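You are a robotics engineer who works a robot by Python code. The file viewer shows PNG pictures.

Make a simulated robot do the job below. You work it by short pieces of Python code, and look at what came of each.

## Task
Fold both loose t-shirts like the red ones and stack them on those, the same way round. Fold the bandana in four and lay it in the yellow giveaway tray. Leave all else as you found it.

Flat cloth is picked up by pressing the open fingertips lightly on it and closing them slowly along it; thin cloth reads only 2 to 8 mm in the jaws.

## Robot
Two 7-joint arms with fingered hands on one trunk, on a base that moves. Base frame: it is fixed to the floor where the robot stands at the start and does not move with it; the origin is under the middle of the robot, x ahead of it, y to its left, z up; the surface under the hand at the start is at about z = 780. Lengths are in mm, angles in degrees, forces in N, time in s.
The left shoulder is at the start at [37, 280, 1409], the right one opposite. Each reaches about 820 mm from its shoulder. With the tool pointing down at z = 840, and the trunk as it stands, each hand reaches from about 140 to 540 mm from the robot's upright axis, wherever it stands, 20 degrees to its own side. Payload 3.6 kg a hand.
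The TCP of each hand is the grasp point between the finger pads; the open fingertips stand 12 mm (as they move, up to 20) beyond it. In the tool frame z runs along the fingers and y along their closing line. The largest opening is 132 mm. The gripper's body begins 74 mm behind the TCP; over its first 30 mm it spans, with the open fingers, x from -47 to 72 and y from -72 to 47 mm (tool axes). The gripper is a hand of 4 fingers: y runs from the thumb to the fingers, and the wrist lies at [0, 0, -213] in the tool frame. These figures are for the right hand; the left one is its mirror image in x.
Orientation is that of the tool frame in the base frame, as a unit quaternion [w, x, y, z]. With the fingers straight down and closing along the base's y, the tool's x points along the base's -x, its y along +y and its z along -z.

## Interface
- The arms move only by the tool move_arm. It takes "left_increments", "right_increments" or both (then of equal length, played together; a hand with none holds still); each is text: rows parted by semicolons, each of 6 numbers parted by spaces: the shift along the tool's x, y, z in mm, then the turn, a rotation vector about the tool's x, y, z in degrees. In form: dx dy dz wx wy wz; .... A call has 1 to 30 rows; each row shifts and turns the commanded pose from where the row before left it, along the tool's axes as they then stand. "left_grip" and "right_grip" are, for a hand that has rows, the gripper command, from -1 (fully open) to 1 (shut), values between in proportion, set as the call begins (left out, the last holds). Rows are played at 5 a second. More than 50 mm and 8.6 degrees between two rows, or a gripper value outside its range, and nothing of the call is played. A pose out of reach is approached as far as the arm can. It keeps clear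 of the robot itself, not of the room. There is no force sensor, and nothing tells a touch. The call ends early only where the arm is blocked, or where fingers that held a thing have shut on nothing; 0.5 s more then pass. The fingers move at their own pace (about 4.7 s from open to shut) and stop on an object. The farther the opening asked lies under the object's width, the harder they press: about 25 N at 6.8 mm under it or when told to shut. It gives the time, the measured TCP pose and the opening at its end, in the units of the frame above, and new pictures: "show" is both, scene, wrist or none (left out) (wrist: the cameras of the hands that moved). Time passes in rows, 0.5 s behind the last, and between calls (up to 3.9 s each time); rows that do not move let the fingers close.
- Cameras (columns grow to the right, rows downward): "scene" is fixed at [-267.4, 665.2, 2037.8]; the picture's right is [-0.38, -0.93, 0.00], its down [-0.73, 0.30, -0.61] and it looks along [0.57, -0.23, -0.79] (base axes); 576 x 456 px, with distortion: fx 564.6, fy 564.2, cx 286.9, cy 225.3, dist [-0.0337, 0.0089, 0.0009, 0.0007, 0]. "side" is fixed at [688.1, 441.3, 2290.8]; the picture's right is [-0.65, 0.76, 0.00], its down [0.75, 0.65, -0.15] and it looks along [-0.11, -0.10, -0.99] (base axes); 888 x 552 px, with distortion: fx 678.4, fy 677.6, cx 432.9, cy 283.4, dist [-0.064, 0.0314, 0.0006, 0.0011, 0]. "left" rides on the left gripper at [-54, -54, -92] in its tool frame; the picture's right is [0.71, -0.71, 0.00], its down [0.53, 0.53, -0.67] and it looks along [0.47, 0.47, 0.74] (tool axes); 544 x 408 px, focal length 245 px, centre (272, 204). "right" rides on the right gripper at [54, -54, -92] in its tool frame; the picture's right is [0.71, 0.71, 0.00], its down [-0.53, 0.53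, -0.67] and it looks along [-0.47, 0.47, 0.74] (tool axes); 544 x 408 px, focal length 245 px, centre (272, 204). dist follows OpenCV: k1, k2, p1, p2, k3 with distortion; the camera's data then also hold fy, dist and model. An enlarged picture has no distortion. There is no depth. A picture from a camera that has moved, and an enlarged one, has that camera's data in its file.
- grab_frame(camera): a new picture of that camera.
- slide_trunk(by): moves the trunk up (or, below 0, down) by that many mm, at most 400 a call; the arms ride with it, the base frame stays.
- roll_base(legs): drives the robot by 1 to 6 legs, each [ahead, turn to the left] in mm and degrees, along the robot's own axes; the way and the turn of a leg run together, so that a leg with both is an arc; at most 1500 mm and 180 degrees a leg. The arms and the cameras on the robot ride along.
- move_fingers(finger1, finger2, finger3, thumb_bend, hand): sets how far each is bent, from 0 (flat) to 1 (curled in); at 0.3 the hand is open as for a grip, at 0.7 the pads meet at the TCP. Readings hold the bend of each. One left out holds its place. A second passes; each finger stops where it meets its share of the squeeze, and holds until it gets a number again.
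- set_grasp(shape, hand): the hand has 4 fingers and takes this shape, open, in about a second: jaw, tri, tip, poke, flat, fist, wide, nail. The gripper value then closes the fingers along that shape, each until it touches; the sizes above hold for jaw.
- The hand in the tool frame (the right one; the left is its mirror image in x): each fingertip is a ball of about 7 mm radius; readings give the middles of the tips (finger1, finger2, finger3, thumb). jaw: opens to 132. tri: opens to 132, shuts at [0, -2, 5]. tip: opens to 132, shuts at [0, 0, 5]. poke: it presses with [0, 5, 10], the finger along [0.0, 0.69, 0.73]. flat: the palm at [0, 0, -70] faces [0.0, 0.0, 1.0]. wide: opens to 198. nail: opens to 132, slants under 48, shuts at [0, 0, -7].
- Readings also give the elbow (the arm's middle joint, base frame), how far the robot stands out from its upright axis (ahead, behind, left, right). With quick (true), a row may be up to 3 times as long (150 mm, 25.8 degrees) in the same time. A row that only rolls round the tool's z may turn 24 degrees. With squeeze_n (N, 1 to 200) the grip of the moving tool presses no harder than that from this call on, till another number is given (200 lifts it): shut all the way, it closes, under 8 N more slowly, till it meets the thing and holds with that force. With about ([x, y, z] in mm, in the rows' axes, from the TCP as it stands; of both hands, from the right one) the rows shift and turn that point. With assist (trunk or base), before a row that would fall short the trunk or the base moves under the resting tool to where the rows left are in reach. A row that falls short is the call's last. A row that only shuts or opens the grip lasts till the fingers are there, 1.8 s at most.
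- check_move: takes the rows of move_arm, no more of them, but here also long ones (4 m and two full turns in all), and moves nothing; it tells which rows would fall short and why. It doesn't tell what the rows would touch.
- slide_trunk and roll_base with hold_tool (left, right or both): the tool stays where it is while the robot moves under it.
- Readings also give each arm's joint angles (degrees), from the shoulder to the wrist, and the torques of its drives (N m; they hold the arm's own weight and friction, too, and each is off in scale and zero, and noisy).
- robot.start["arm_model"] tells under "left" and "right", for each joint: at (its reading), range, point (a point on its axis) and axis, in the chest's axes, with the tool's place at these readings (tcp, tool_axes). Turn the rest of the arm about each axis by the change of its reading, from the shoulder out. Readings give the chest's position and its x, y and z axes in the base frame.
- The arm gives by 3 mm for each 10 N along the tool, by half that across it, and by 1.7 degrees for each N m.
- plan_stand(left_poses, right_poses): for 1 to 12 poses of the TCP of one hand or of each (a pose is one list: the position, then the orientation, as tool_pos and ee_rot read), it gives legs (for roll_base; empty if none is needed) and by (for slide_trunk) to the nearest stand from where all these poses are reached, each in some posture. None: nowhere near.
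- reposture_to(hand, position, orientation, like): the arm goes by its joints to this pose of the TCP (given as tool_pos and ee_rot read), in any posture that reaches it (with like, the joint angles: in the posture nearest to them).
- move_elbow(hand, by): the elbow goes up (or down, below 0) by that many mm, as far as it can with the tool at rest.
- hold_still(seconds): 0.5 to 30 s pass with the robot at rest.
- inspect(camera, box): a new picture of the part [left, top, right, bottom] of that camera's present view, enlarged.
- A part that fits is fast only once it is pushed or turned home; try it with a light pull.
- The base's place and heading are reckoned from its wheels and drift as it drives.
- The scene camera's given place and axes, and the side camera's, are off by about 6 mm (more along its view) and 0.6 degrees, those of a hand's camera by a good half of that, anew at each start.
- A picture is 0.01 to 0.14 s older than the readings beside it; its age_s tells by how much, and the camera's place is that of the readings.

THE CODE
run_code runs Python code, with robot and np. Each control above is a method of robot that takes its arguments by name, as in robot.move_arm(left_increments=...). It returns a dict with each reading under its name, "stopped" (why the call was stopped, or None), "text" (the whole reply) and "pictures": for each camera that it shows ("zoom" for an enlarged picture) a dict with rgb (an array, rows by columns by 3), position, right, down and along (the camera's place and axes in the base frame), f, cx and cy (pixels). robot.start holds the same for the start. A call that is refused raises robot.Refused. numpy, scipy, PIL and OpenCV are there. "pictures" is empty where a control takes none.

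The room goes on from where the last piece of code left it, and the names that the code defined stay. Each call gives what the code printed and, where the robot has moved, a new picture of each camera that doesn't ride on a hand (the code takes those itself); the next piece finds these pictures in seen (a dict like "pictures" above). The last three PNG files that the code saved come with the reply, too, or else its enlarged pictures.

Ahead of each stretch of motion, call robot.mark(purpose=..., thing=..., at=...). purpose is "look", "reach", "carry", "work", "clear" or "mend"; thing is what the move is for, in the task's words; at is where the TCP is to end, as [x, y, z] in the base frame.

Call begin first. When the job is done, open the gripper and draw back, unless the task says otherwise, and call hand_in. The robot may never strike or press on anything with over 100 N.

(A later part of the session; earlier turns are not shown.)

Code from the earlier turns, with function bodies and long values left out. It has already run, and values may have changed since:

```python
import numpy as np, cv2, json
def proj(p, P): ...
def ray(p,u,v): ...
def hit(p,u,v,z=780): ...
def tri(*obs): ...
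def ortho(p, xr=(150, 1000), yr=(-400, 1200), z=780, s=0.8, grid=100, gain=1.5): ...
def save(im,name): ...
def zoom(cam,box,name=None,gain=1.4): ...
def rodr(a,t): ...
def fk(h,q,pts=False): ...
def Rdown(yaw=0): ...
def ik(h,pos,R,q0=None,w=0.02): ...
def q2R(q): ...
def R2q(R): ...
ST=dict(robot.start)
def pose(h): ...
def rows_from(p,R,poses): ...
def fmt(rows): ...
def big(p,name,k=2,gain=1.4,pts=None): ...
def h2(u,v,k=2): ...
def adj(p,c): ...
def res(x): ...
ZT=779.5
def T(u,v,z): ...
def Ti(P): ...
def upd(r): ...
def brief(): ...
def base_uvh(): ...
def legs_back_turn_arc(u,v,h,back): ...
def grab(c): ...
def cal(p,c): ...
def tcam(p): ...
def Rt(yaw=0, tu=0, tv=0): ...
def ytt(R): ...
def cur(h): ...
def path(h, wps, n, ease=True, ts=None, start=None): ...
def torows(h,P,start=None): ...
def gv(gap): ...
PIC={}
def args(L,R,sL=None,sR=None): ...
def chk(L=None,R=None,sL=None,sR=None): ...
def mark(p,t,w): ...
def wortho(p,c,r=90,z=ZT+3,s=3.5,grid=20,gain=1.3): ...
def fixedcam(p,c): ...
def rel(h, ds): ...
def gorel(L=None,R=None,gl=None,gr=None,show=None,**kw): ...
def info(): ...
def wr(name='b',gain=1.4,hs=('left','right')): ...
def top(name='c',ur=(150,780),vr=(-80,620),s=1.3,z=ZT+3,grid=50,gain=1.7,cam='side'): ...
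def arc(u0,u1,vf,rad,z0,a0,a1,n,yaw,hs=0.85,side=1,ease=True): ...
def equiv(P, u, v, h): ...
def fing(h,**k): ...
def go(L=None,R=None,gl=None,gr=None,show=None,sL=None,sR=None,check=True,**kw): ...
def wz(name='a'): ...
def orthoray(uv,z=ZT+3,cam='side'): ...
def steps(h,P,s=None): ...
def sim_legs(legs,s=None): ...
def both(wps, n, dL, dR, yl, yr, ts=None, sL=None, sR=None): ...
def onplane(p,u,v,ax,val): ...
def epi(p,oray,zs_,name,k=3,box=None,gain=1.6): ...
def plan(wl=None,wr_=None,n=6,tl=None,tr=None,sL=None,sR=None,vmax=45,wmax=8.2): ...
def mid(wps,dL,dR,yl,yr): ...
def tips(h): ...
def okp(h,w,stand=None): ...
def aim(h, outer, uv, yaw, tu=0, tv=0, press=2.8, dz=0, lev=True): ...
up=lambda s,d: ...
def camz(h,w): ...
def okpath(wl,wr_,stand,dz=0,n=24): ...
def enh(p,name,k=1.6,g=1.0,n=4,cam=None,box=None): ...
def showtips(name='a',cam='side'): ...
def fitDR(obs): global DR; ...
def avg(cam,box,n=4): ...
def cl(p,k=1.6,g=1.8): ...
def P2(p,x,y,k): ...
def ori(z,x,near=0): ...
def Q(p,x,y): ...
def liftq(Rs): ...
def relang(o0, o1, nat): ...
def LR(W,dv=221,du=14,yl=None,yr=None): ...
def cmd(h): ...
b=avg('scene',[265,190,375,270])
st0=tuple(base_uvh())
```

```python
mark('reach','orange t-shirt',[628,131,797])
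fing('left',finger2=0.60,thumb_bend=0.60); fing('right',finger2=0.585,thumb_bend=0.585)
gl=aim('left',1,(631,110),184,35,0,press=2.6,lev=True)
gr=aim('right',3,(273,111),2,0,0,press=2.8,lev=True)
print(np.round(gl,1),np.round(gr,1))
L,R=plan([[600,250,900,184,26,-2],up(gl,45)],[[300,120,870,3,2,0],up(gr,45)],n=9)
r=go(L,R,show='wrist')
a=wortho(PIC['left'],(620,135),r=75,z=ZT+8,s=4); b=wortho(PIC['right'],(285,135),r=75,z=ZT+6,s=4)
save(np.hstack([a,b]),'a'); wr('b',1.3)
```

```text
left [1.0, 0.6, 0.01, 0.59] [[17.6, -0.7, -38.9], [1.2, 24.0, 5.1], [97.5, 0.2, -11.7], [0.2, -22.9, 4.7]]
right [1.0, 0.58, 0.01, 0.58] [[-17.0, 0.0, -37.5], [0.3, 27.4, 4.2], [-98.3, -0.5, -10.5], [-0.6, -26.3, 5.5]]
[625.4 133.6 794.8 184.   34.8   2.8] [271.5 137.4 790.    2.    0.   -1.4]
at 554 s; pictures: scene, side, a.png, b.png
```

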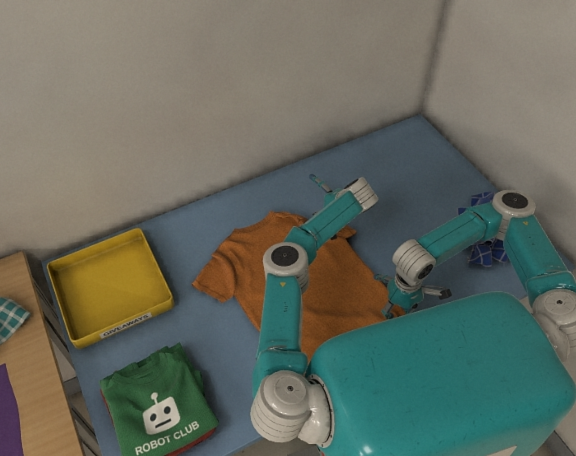

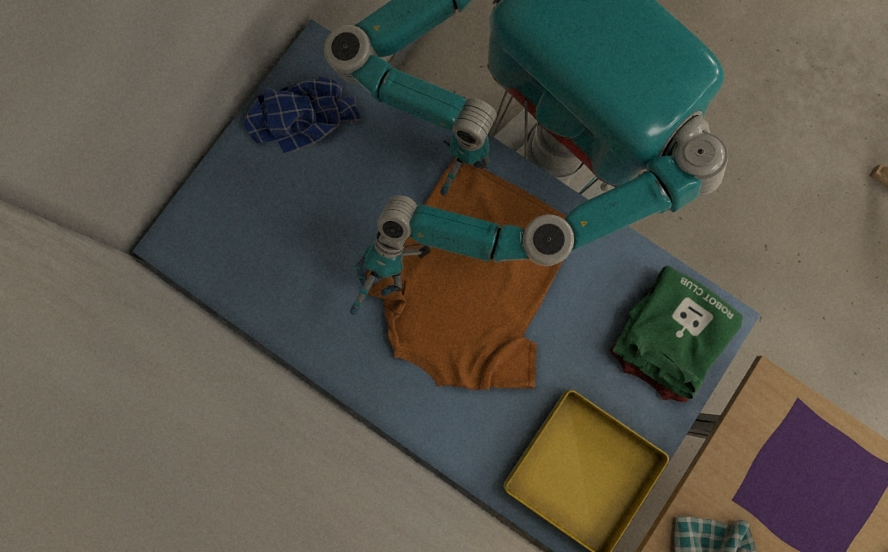

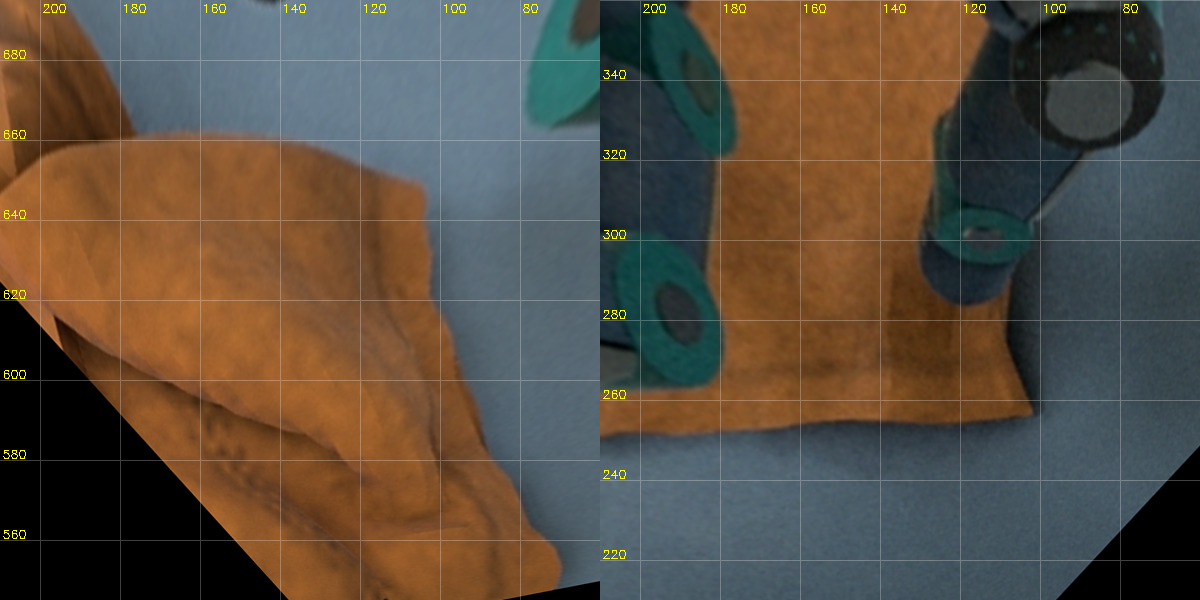

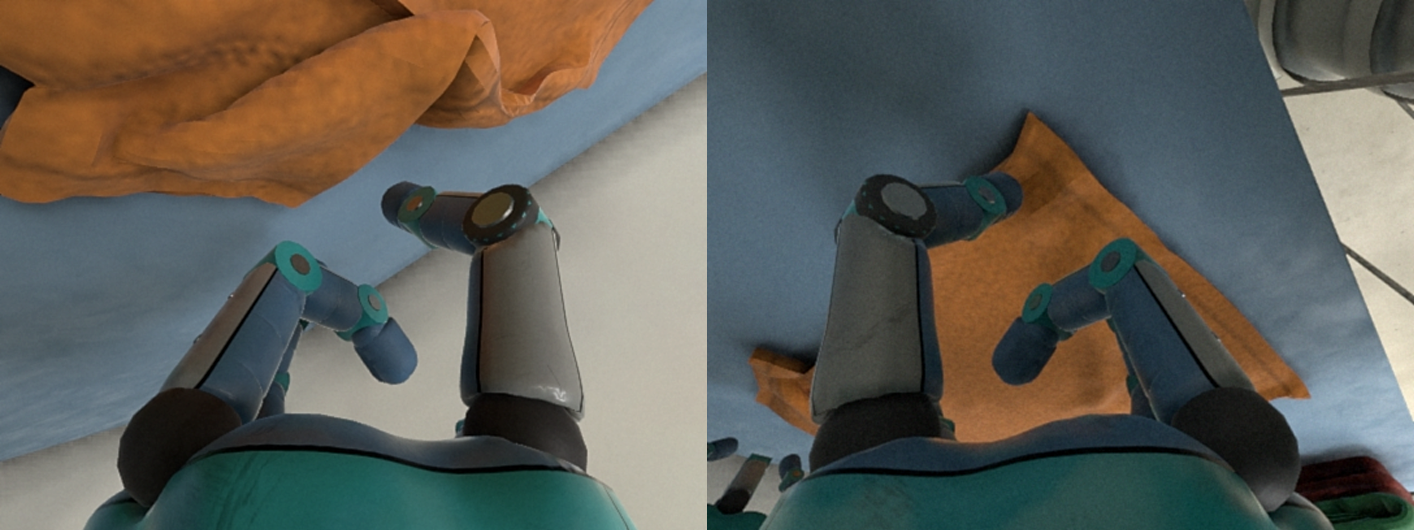

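```python
gl=aim('left',1,(635,109),194,34,4,press=2.4,lev=True)
gr=aim('right',3,(272,112.5),2,0,0,press=3.0,lev=True)
print(np.round(gl,1),np.round(gr,1))
L,R=plan([up(gl,18),gl],[up(gr,18),gr],n=5)
mark('reach','orange t-shirt',gl[:3])
r=go(L,R,show='wrist')
print(tips('left').round(1),tips('right').round(1),cur('left').round(1),cur('right').round(1))
wr('b',1.3)
```

```text
[625.4 131.3 795.1 194.   32.9   8.5] [270.5 138.9 789.8   2.    0.   -1.4]
left hand would fall short: row 3, 4, 5 (row 3: the arm would meet the robot's body; short by 9.0 mm and 2.0 degrees; the last pose is in reach with the trunk moved by -50.0 mm; with assist the robot looks for a place from which the rows are in reach)
Traceback (most recent call last):
  File "code202", line 6, in <module>
    r=go(L,R,show='wrist')
  File "code30", line 4, in go
    if check and not chk(L,R,sL,sR): raise RuntimeError('out of reach')
                                     ^^^^^^^^^^^^^^^^^^^^^^^^^^^^^^^^^^
RuntimeError: out of reach
at 554 s; pictures: scene, side
```

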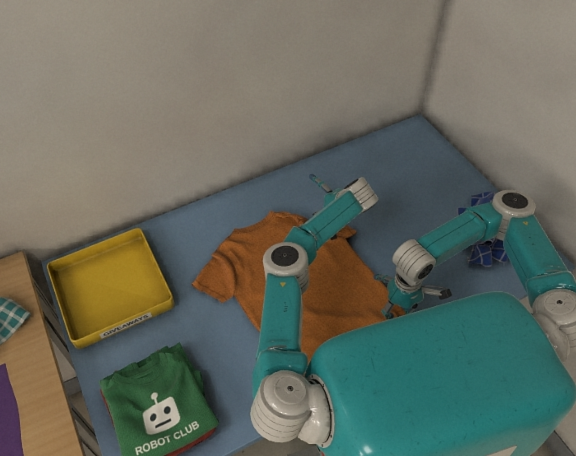

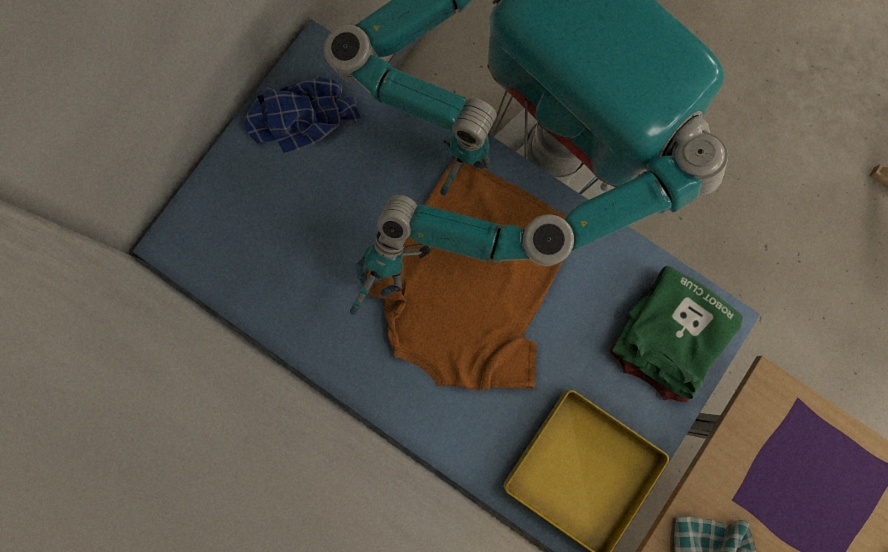

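```python
for yw,tu_ in((187,31),(185,32),(183,33),(180,33)):
    gl=aim('left',1,(630,108.5),yw,tu_,0,press=2.4,lev=True)
    L,R=plan([up(gl,18),gl],[up(gr,18),gr],n=5)
    if chk(L,R): break
print(np.round(gl,1))
mark('reach','orange t-shirt',gl[:3])
r=go(L,R,show='wrist')
print(tips('left').round(1),tips('right').round(1),cur('left').round(1),cur('right').round(1))
wr('b',1.3)
```

```text
[623.4 131.9 795.3 187.   30.5   4. ]
[[618.5 131.7 839.3]
 [630.  108.4 793.1]
 [700.5 141.2 856.9]
 [623.  154.8 793. ]] [[288.  141.3 829.7]
 [270.4 164.  787.8]
 [369.3 143.3 803. ]
 [272.7 113.7 787.2]] [623.3 131.7 796.9 187.3  30.6   4.1] [271.1 140.  792.2   2.1   0.2  -1. ]
at 555 s; pictures: scene, side, b.png
```

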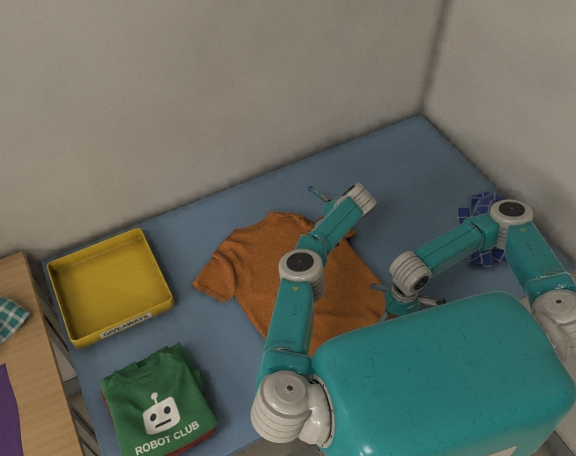

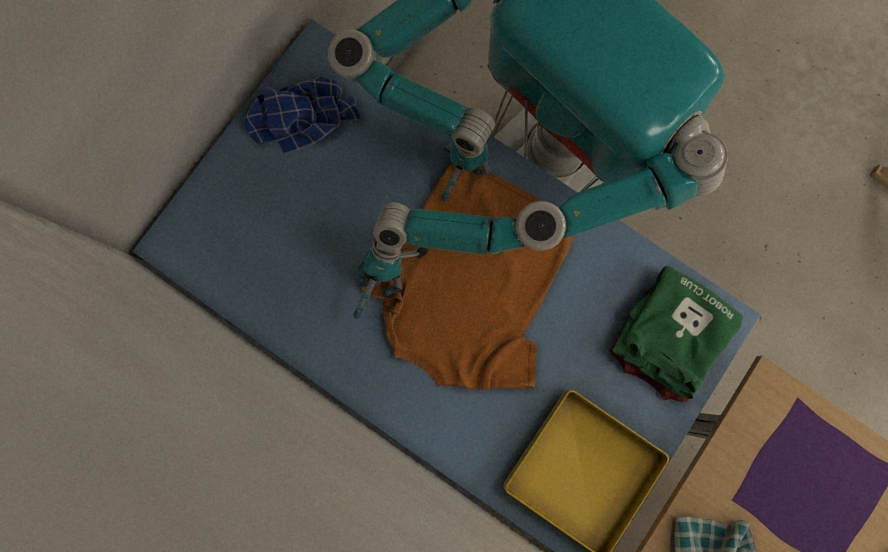

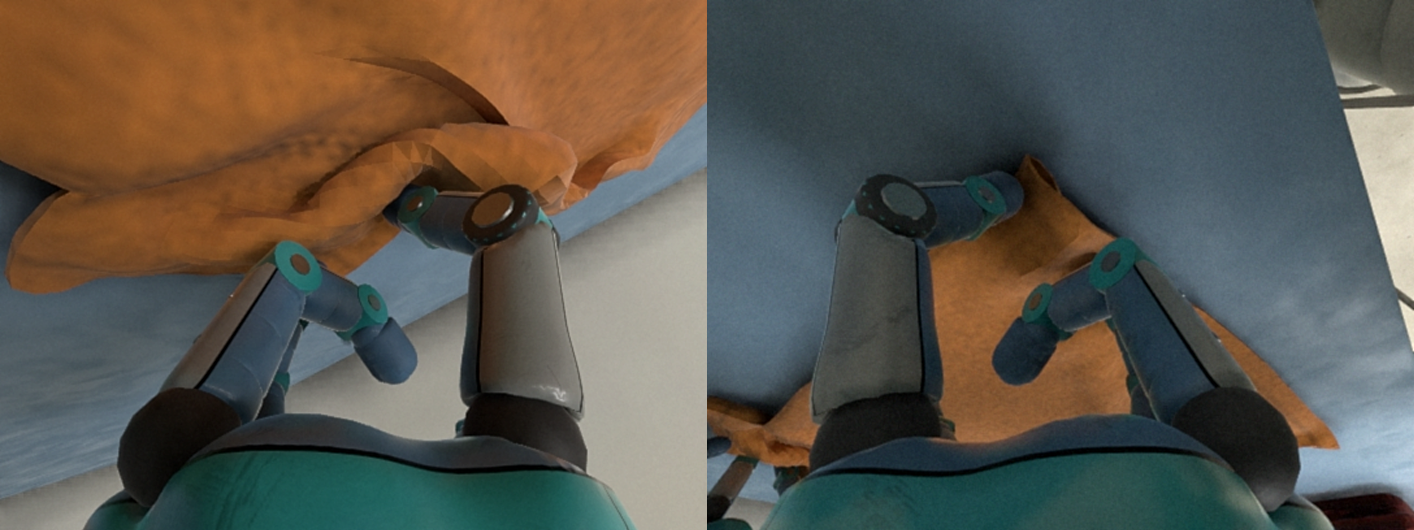

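```python
fing('left',finger2=0.74,thumb_bend=0.735); fing('right',finger2=0.74,thumb_bend=0.735)
for c in('left','right'): PIC[c]=grab(c)
wr('b',1.3)
top('a',ur=(170,830),vr=(-60,620),s=1.5,gain=2.0)
```

```text
left [1.0, 0.69, 0.01, 0.71] [[17.6, -0.7, -38.9], [0.4, 8.7, 4.0], [97.5, 0.2, -11.7], [0.1, -6.1, 4.6]]
right [1.0, 0.69, 0.01, 0.7] [[-17.0, 0.0, -37.5], [0.1, 9.3, 4.1], [-98.3, -0.5, -10.5], [0.5, -7.4, 5.6]]
at 558 s; pictures: scene, side, b.png, a.png
```

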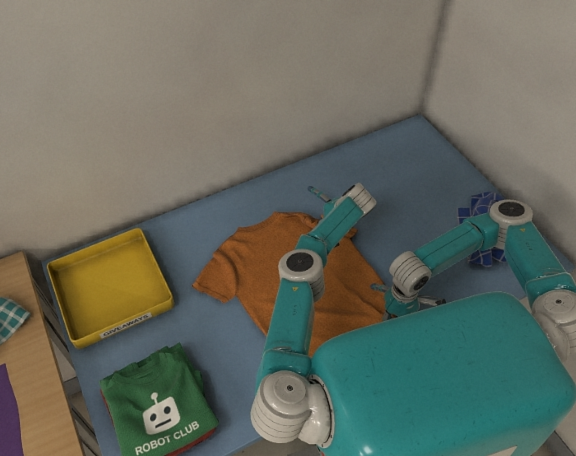

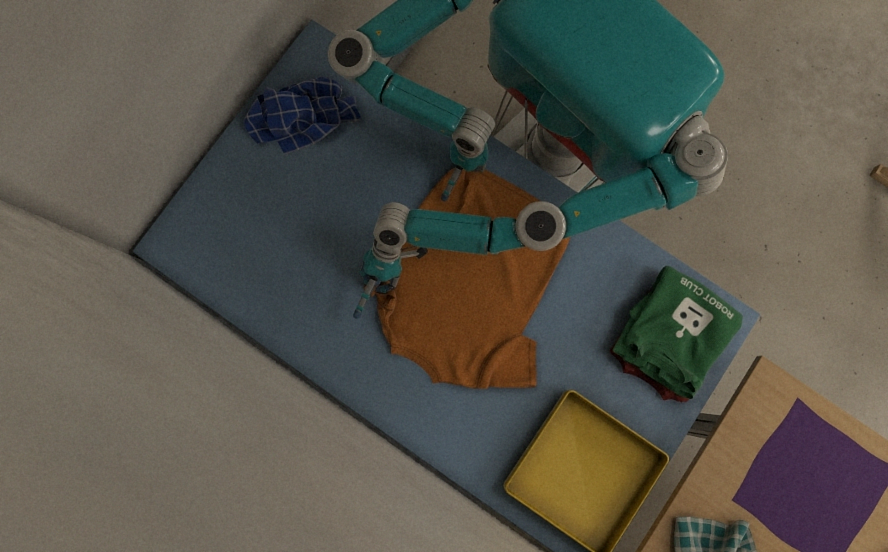

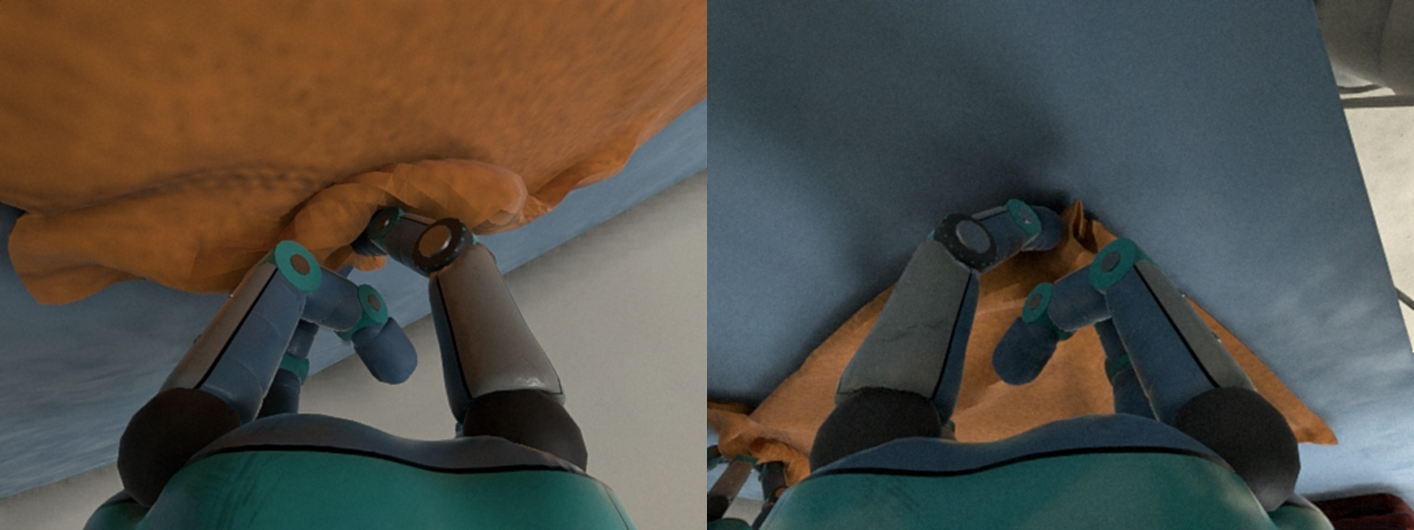

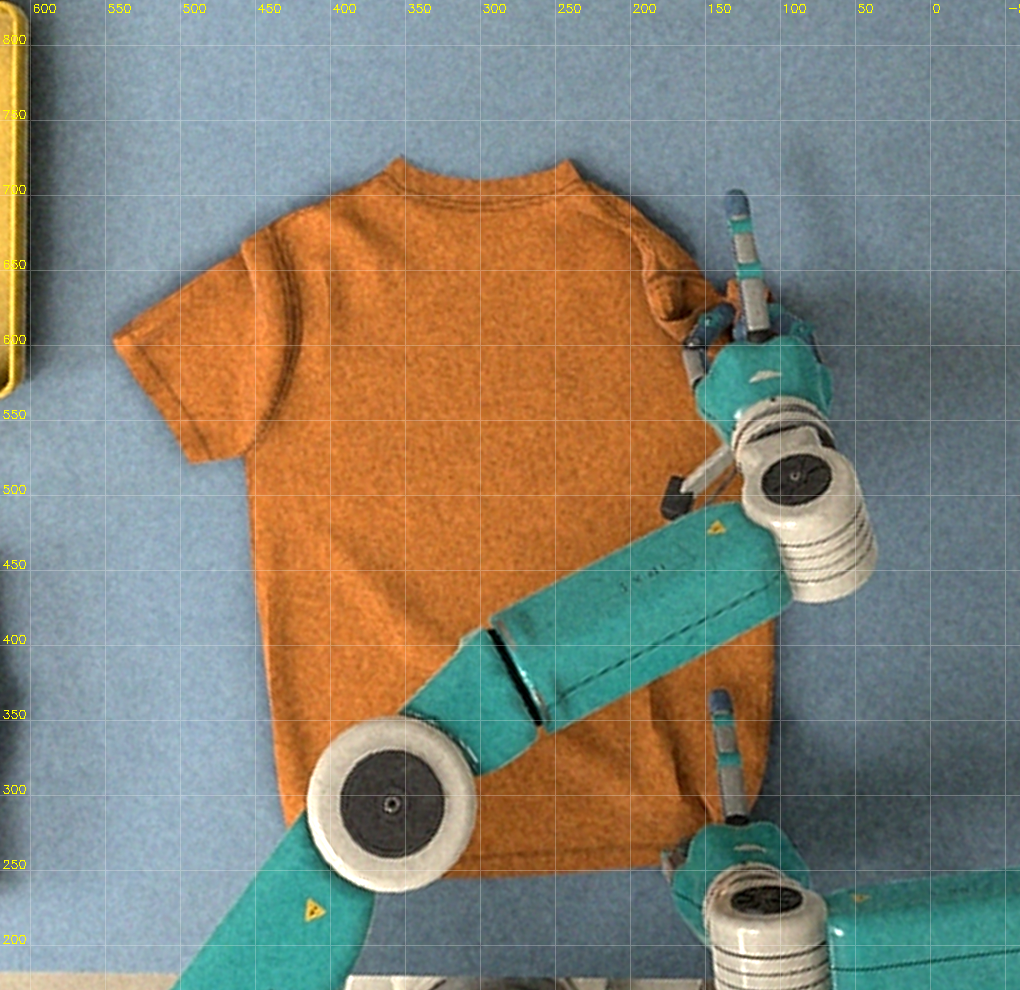

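```python
sL=list(gl); sR=list(gr)
wl=[[626,118,815,178,32,-6],[632,72,822,155,35,-26]]
L,_=plan(wl,None,n=6,sL=sL); print(len(L),chk(L,None,sL))
mark('work','orange t-shirt',wl[-1][:3])
r=go(L,None,sL=sL,show='wrist'); sL=wl[-1]
print(ST['left_bend'])
wr('b',1.3,hs=('left',))
top('a',ur=(170,830),vr=(-60,620),s=1.5,gain=2.0)
b=avg('scene',[255,170,385,270]); save(cl(b,1.6,1.5),'c')
```

```text
6 True
[1.0, 0.69, 0.01, 0.7]
at 560 s; pictures: scene, side, b.png, a.png, c.png
```

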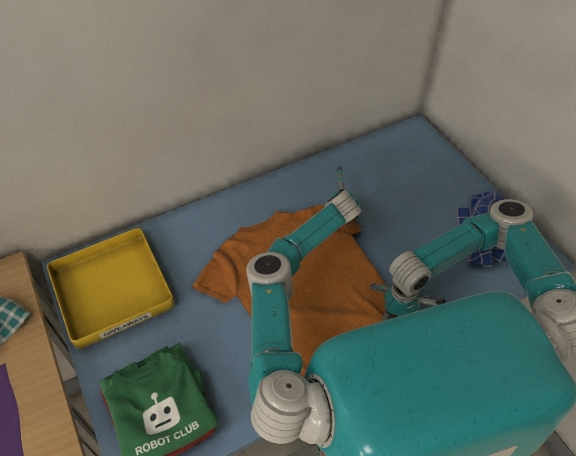

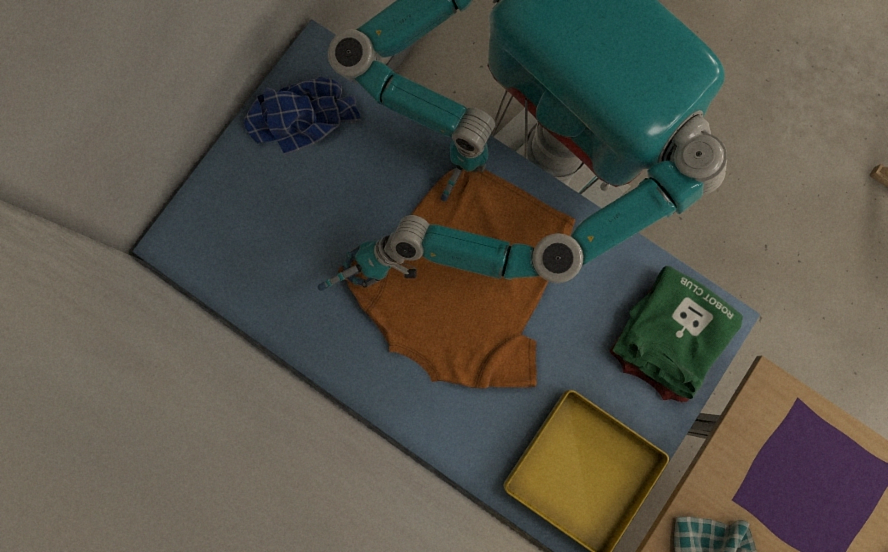

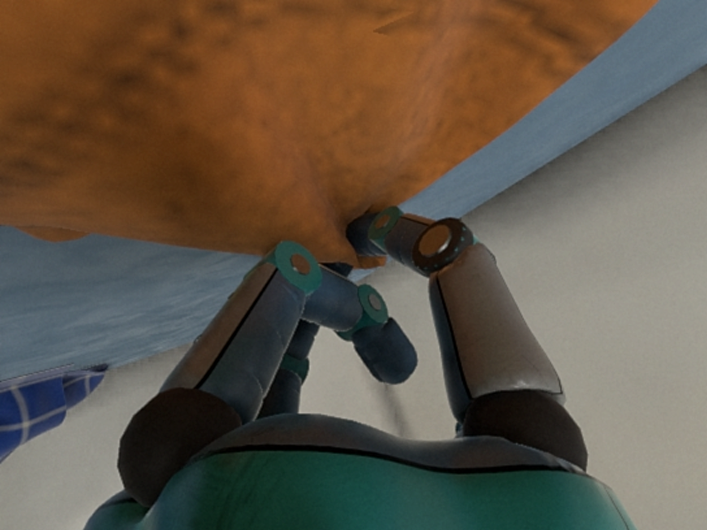

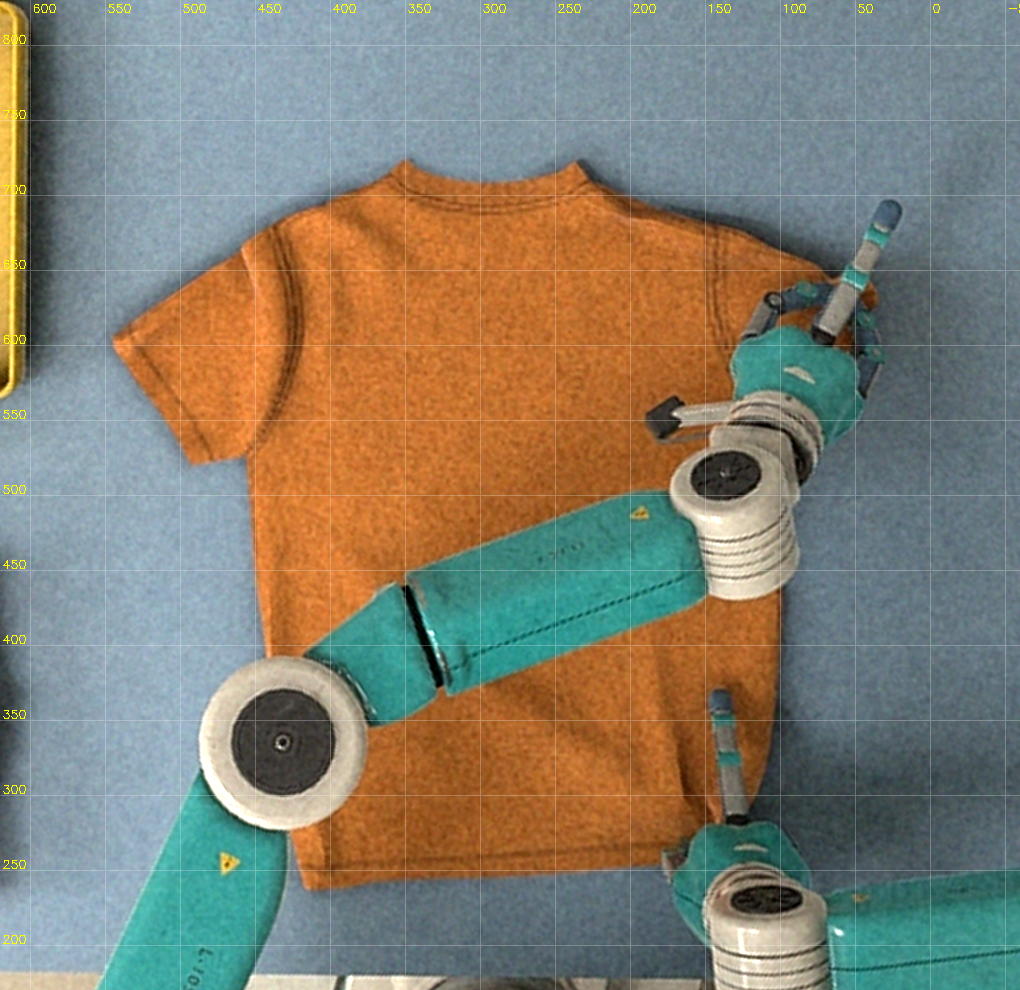

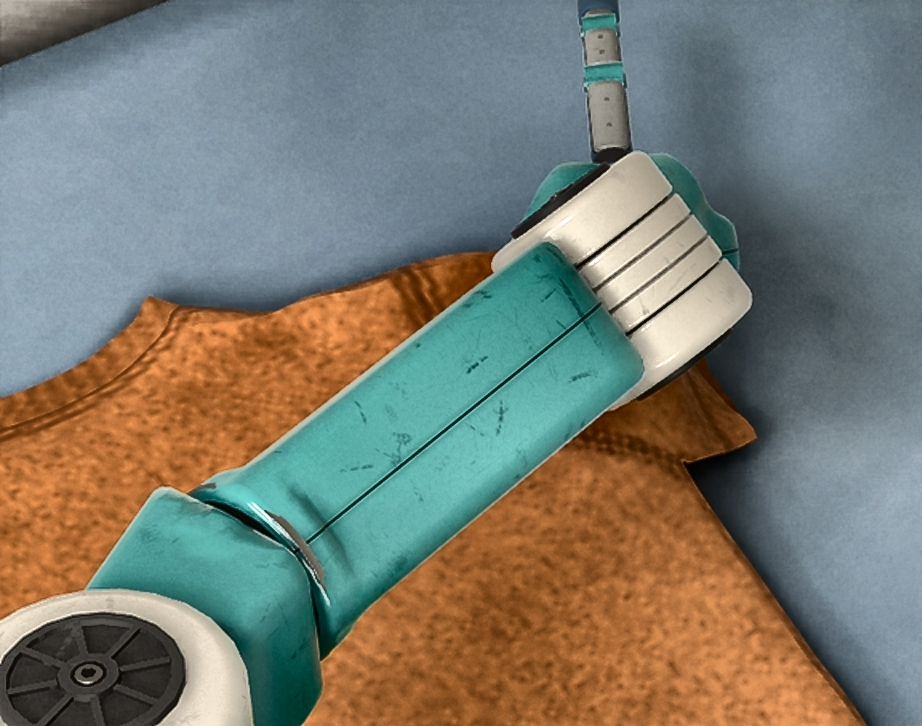

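```python
wl=[[630,128,878,168,33,-26],[625,208,898,185,27,-32],[620,268,864,198,20,-40],[617,300,816,205,16,-45]]
wr_=[[270,143,808,2,0,-10],[270,154,820,2,-2,-24],[269,168,818,3,-4,-38],[269,177,808,4,-5,-45]]
ts=[0.27,0.55,0.8,1]
L,R=plan(wl,wr_,n=13,tl=ts,tr=ts,sL=sL,sR=sR); ok=chk(L,R,sL,sR); print(len(L),ok,camz('left',wl[-1]),camz('right',wr_[-1]))
if ok:
    mark('work','orange t-shirt',wl[-1][:3])
    r=go(L,R,sL=sL,sR=sR,show='wrist'); sL,sR=wl[-1],wr_[-1]
    print(ST['left_bend'],ST['right_bend'],tips('left').round(0),tips('right').round(0))
    wr('b',1.3)
    top('a',ur=(170,830),vr=(-60,620),s=1.5,gain=2.0)
```

```text
14 True 842.0 917.0
[1.0, 0.69, 0.01, 0.7] [1.0, 0.7, 0.01, 0.7] [[623. 335. 840.]
 [621. 292. 818.]
 [703. 347. 816.]
 [616. 301. 810.]] [[289. 204. 832.]
 [268. 180. 800.]
 [367. 186. 803.]
 [269. 168. 809.]]
at 563 s; pictures: scene, side, b.png, a.png
```

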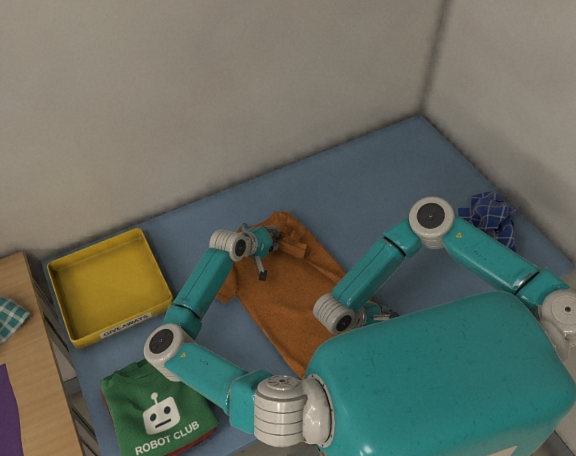

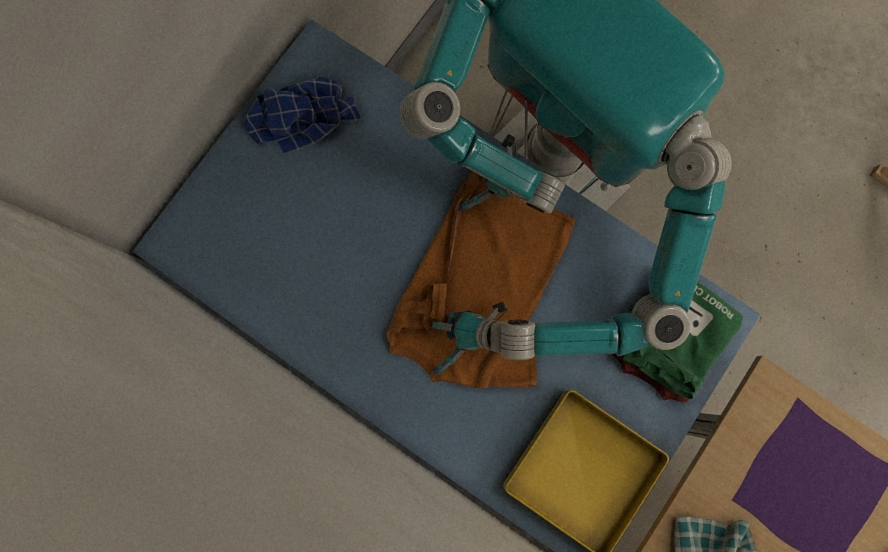

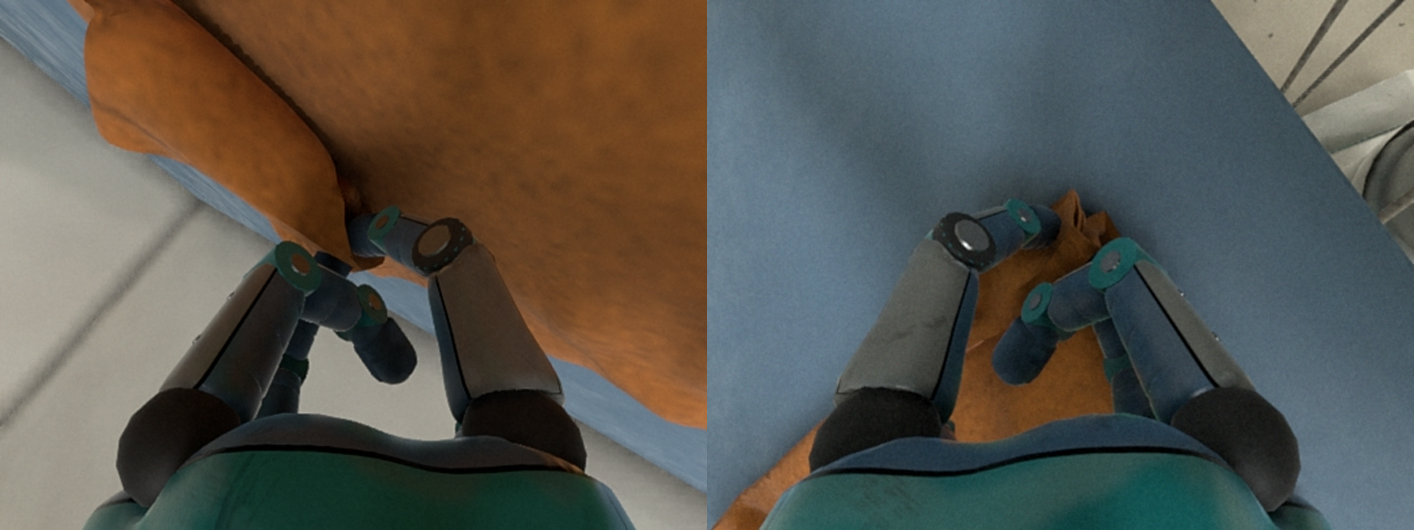

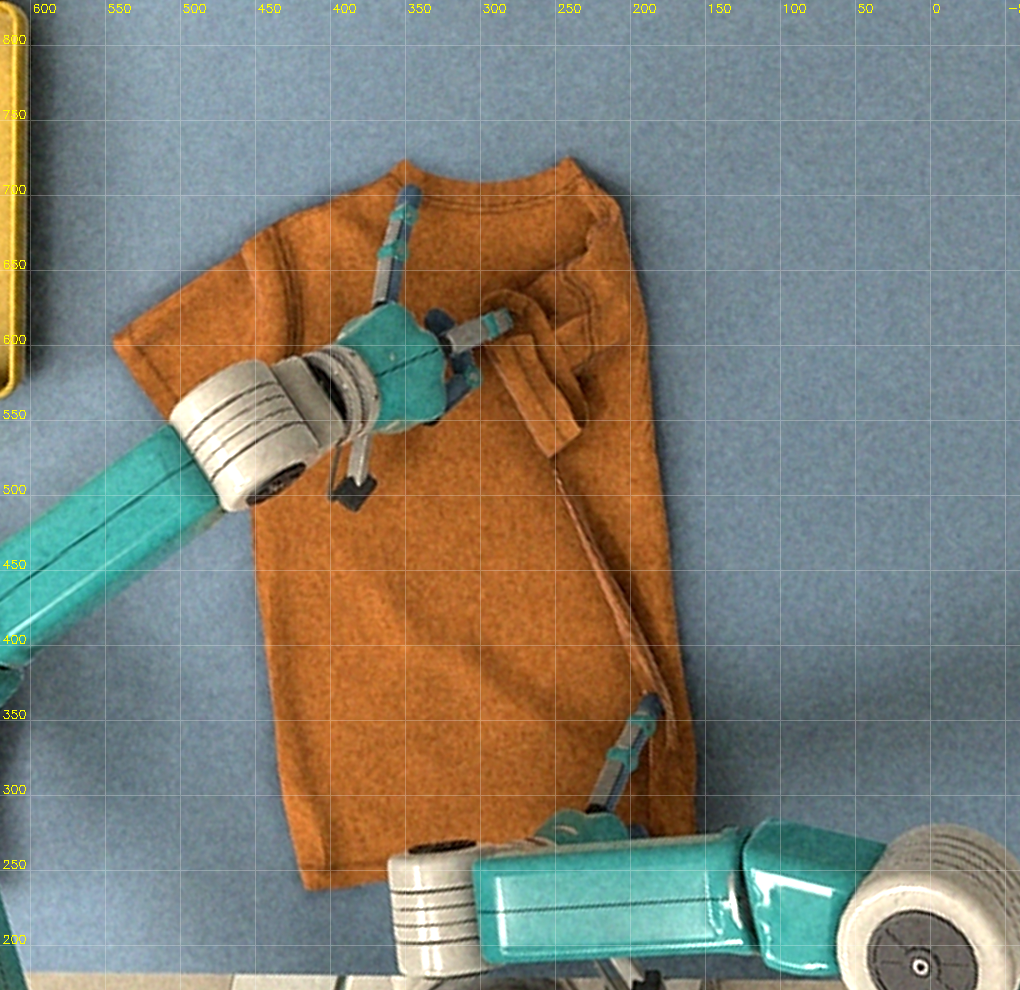

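```python
a=avg('side',[410,155,520,290]); save(cl(a,1.5,2.0),'a')
c=avg('right',[120,120,400,330]); save(cl(c,1.8,1.7),'c')
```

```text
at 563 s; pictures: a.png, c.png
```

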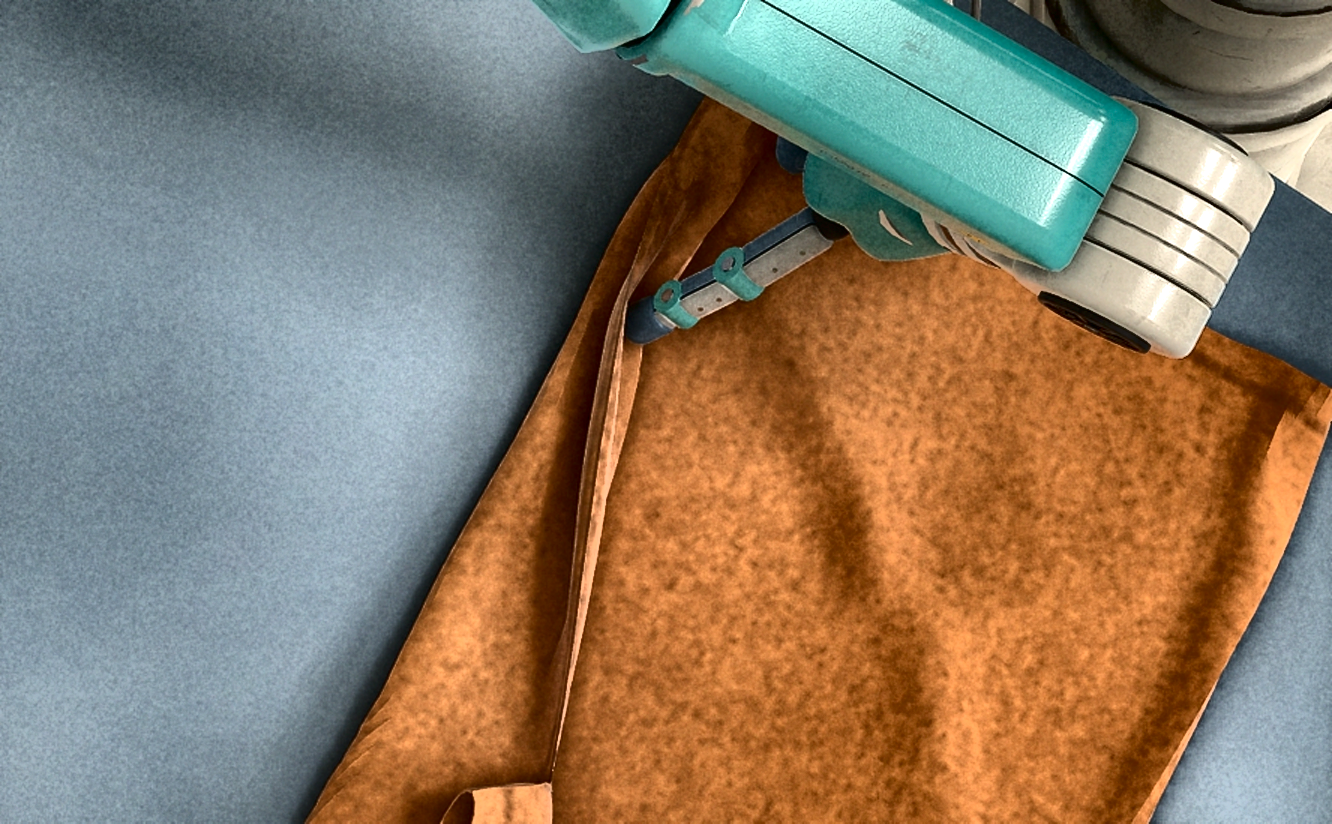

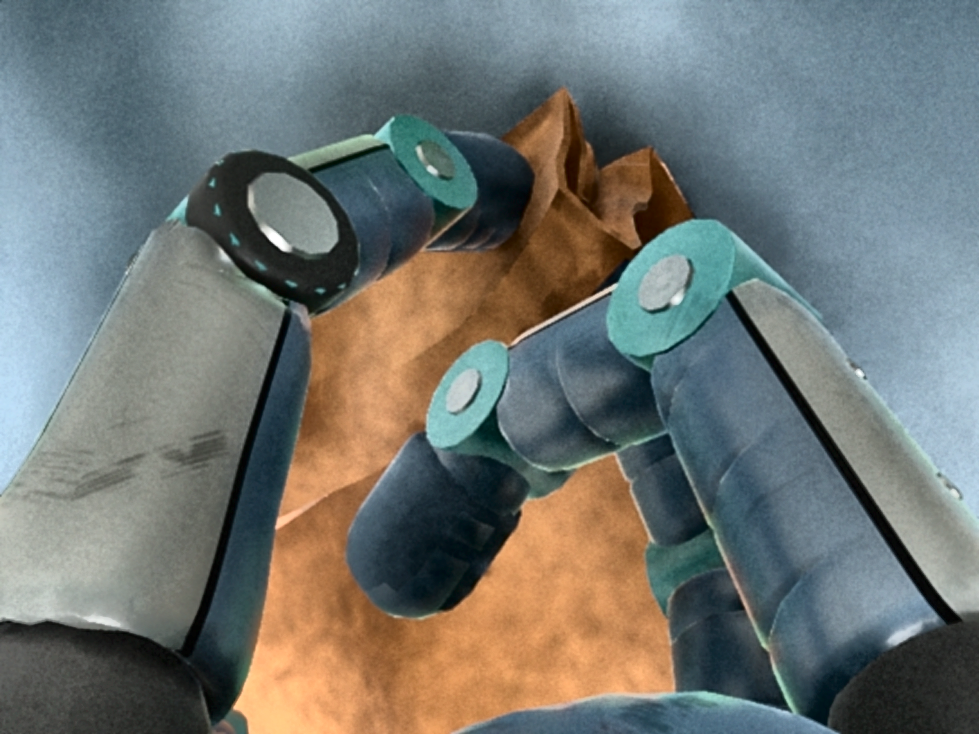

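```python
mark('work','orange t-shirt',[275,275,806])
wl=[[616,304,814,205,16,-45]]; wr_=[[268,191,807,4,-3,-42]]
L,R=plan(wl,wr_,n=2,sL=sL,sR=sR); ok=chk(L,R,sL,sR)
if ok:
    go(L,R,sL=sL,sR=sR); sL,sR=wl[-1],wr_[-1]
    fing('left',finger2=0.52,thumb_bend=0.66); fing('right',finger2=0.66,thumb_bend=0.55)
    wl=[[605,304,826,207,14,-20],[588,294,812,208,12,4],[570,330,810,208,12,6],[550,370,811,208,12,6],[540,400,870,200,12,0]]
    wr_=[[272,196,816,4,0,-20],[278,198,807,4,0,0],[278,235,804,4,0,0],[278,278,804,4,0,0],[290,300,870,4,0,0]]
    ts=[0.2,0.42,0.6,0.78,1]
    L,R=plan(wl,wr_,n=16,tl=ts,tr=ts,sL=sL,sR=sR); ok=chk(L,R,sL,sR); print(len(L),ok)
    if ok:
        r=go(L,R,sL=sL,sR=sR,show='wrist'); wr('b',1.3)
        top('a',ur=(170,830),vr=(-60,620),s=1.5,gain=2.0)
```

```text
left [1.0, 0.54, 0.01, 0.69] [[17.6, -0.7, -38.9], [0.4, 33.4, 4.7], [97.5, 0.2, -11.7], [0.3, -9.4, 1.9]]
right [1.0, 0.66, 0.01, 0.55] [[-17.0, 0.0, -37.5], [0.3, 12.5, 4.6], [-98.3, -0.5, -10.5], [-0.6, -28.6, 3.7]]
20 True
at 572 s; pictures: scene, side, b.png, a.png
```

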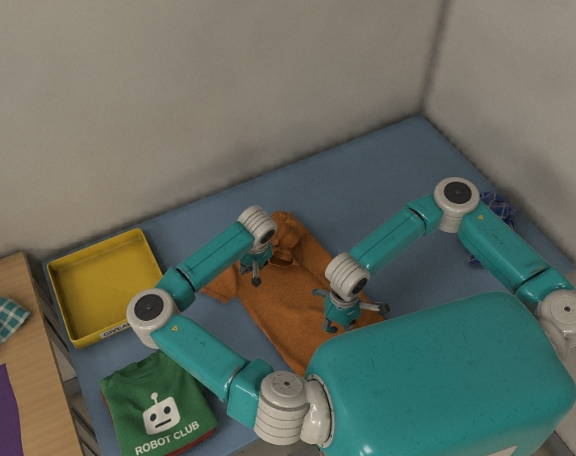

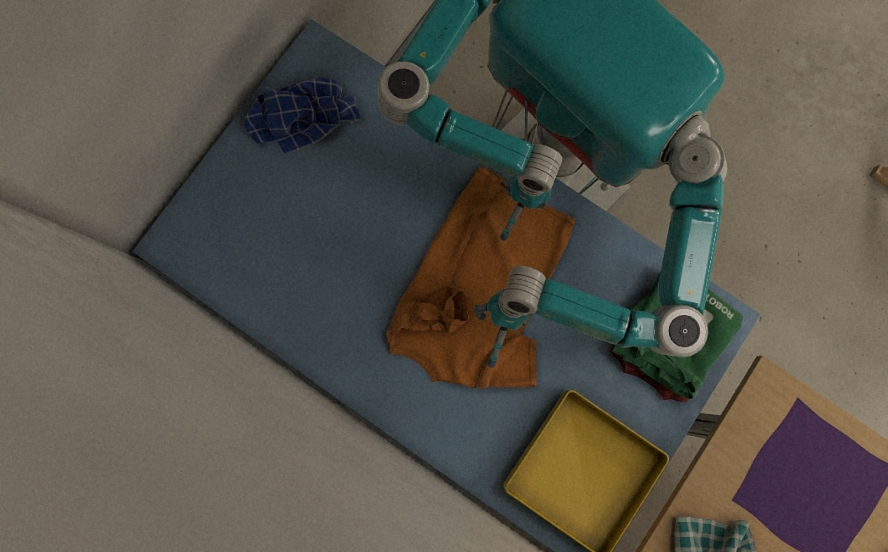

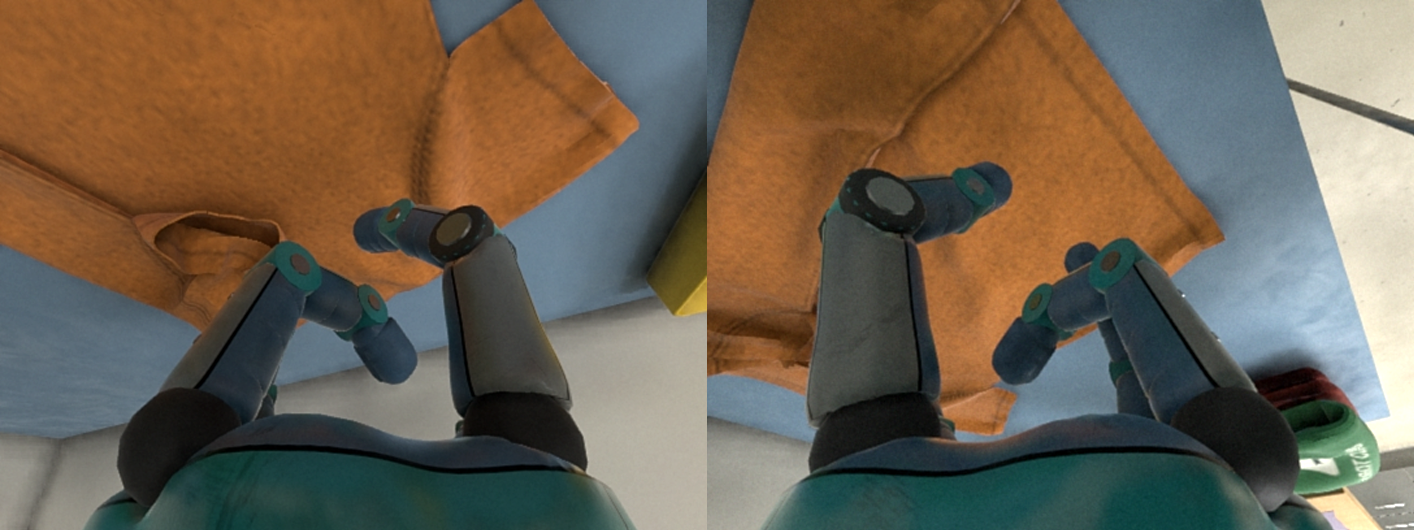

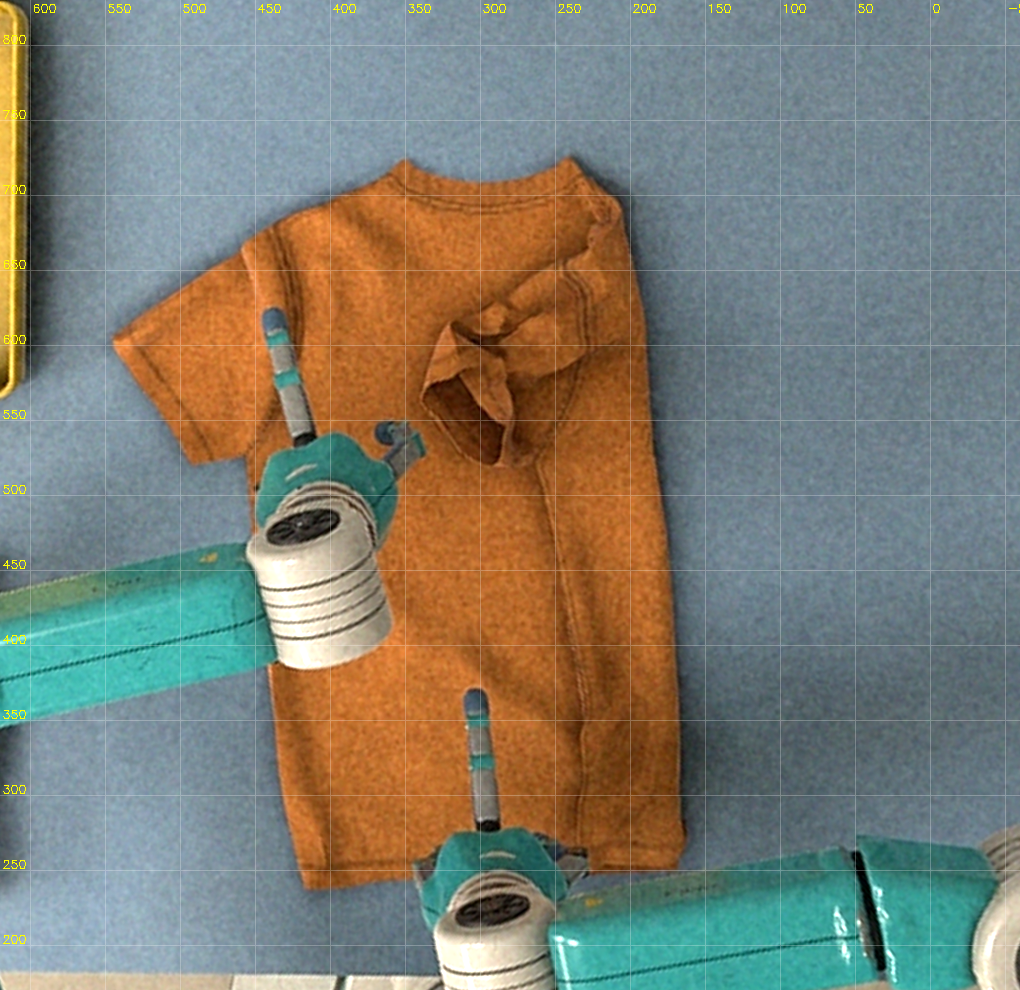

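```python
a=avg('side',[385,270,485,360]); save(cl(a,1.2,2.0),'a')
b=avg('scene',[255,200,335,280]); save(cl(b,1.6,1.5),'b')
c=avg('side',[520,195,600,265]); save(cl(c,1.0,2.2),'c')
st1=tuple(sim_legs([[-14,24.5]])); print(st1)
print(okpath([list(cur('left'))],[list(cur('right'))],st1,0,n=6))
print([okp('right',w,st1)[:50] for w in ([607,513,791,37,28,21],[607,513,791,35,32,22],[600,400,890,10,25,30])],[okp('left',w,st1)[:50] for w in ([255,392,797,184,0,0],[255,392,797,184,-5,0],[255,370,825,184,-3,20])])
```

```text
(np.float64(-2.9994301847477924), np.float64(279.5788406341101), np.float64(12.91410562902513))
ok
['ok', 'ok', 'ok'] ['row 6, 7, 8 (row 6: the arm would meet the other a', 'row 6, 7, 8 (row 6: the arm would meet the other a', 'row 5, 6, 7, 8 (row 5: the arm would meet the othe']
at 572 s; pictures: scene, side, a.png, b.png, c.png
```

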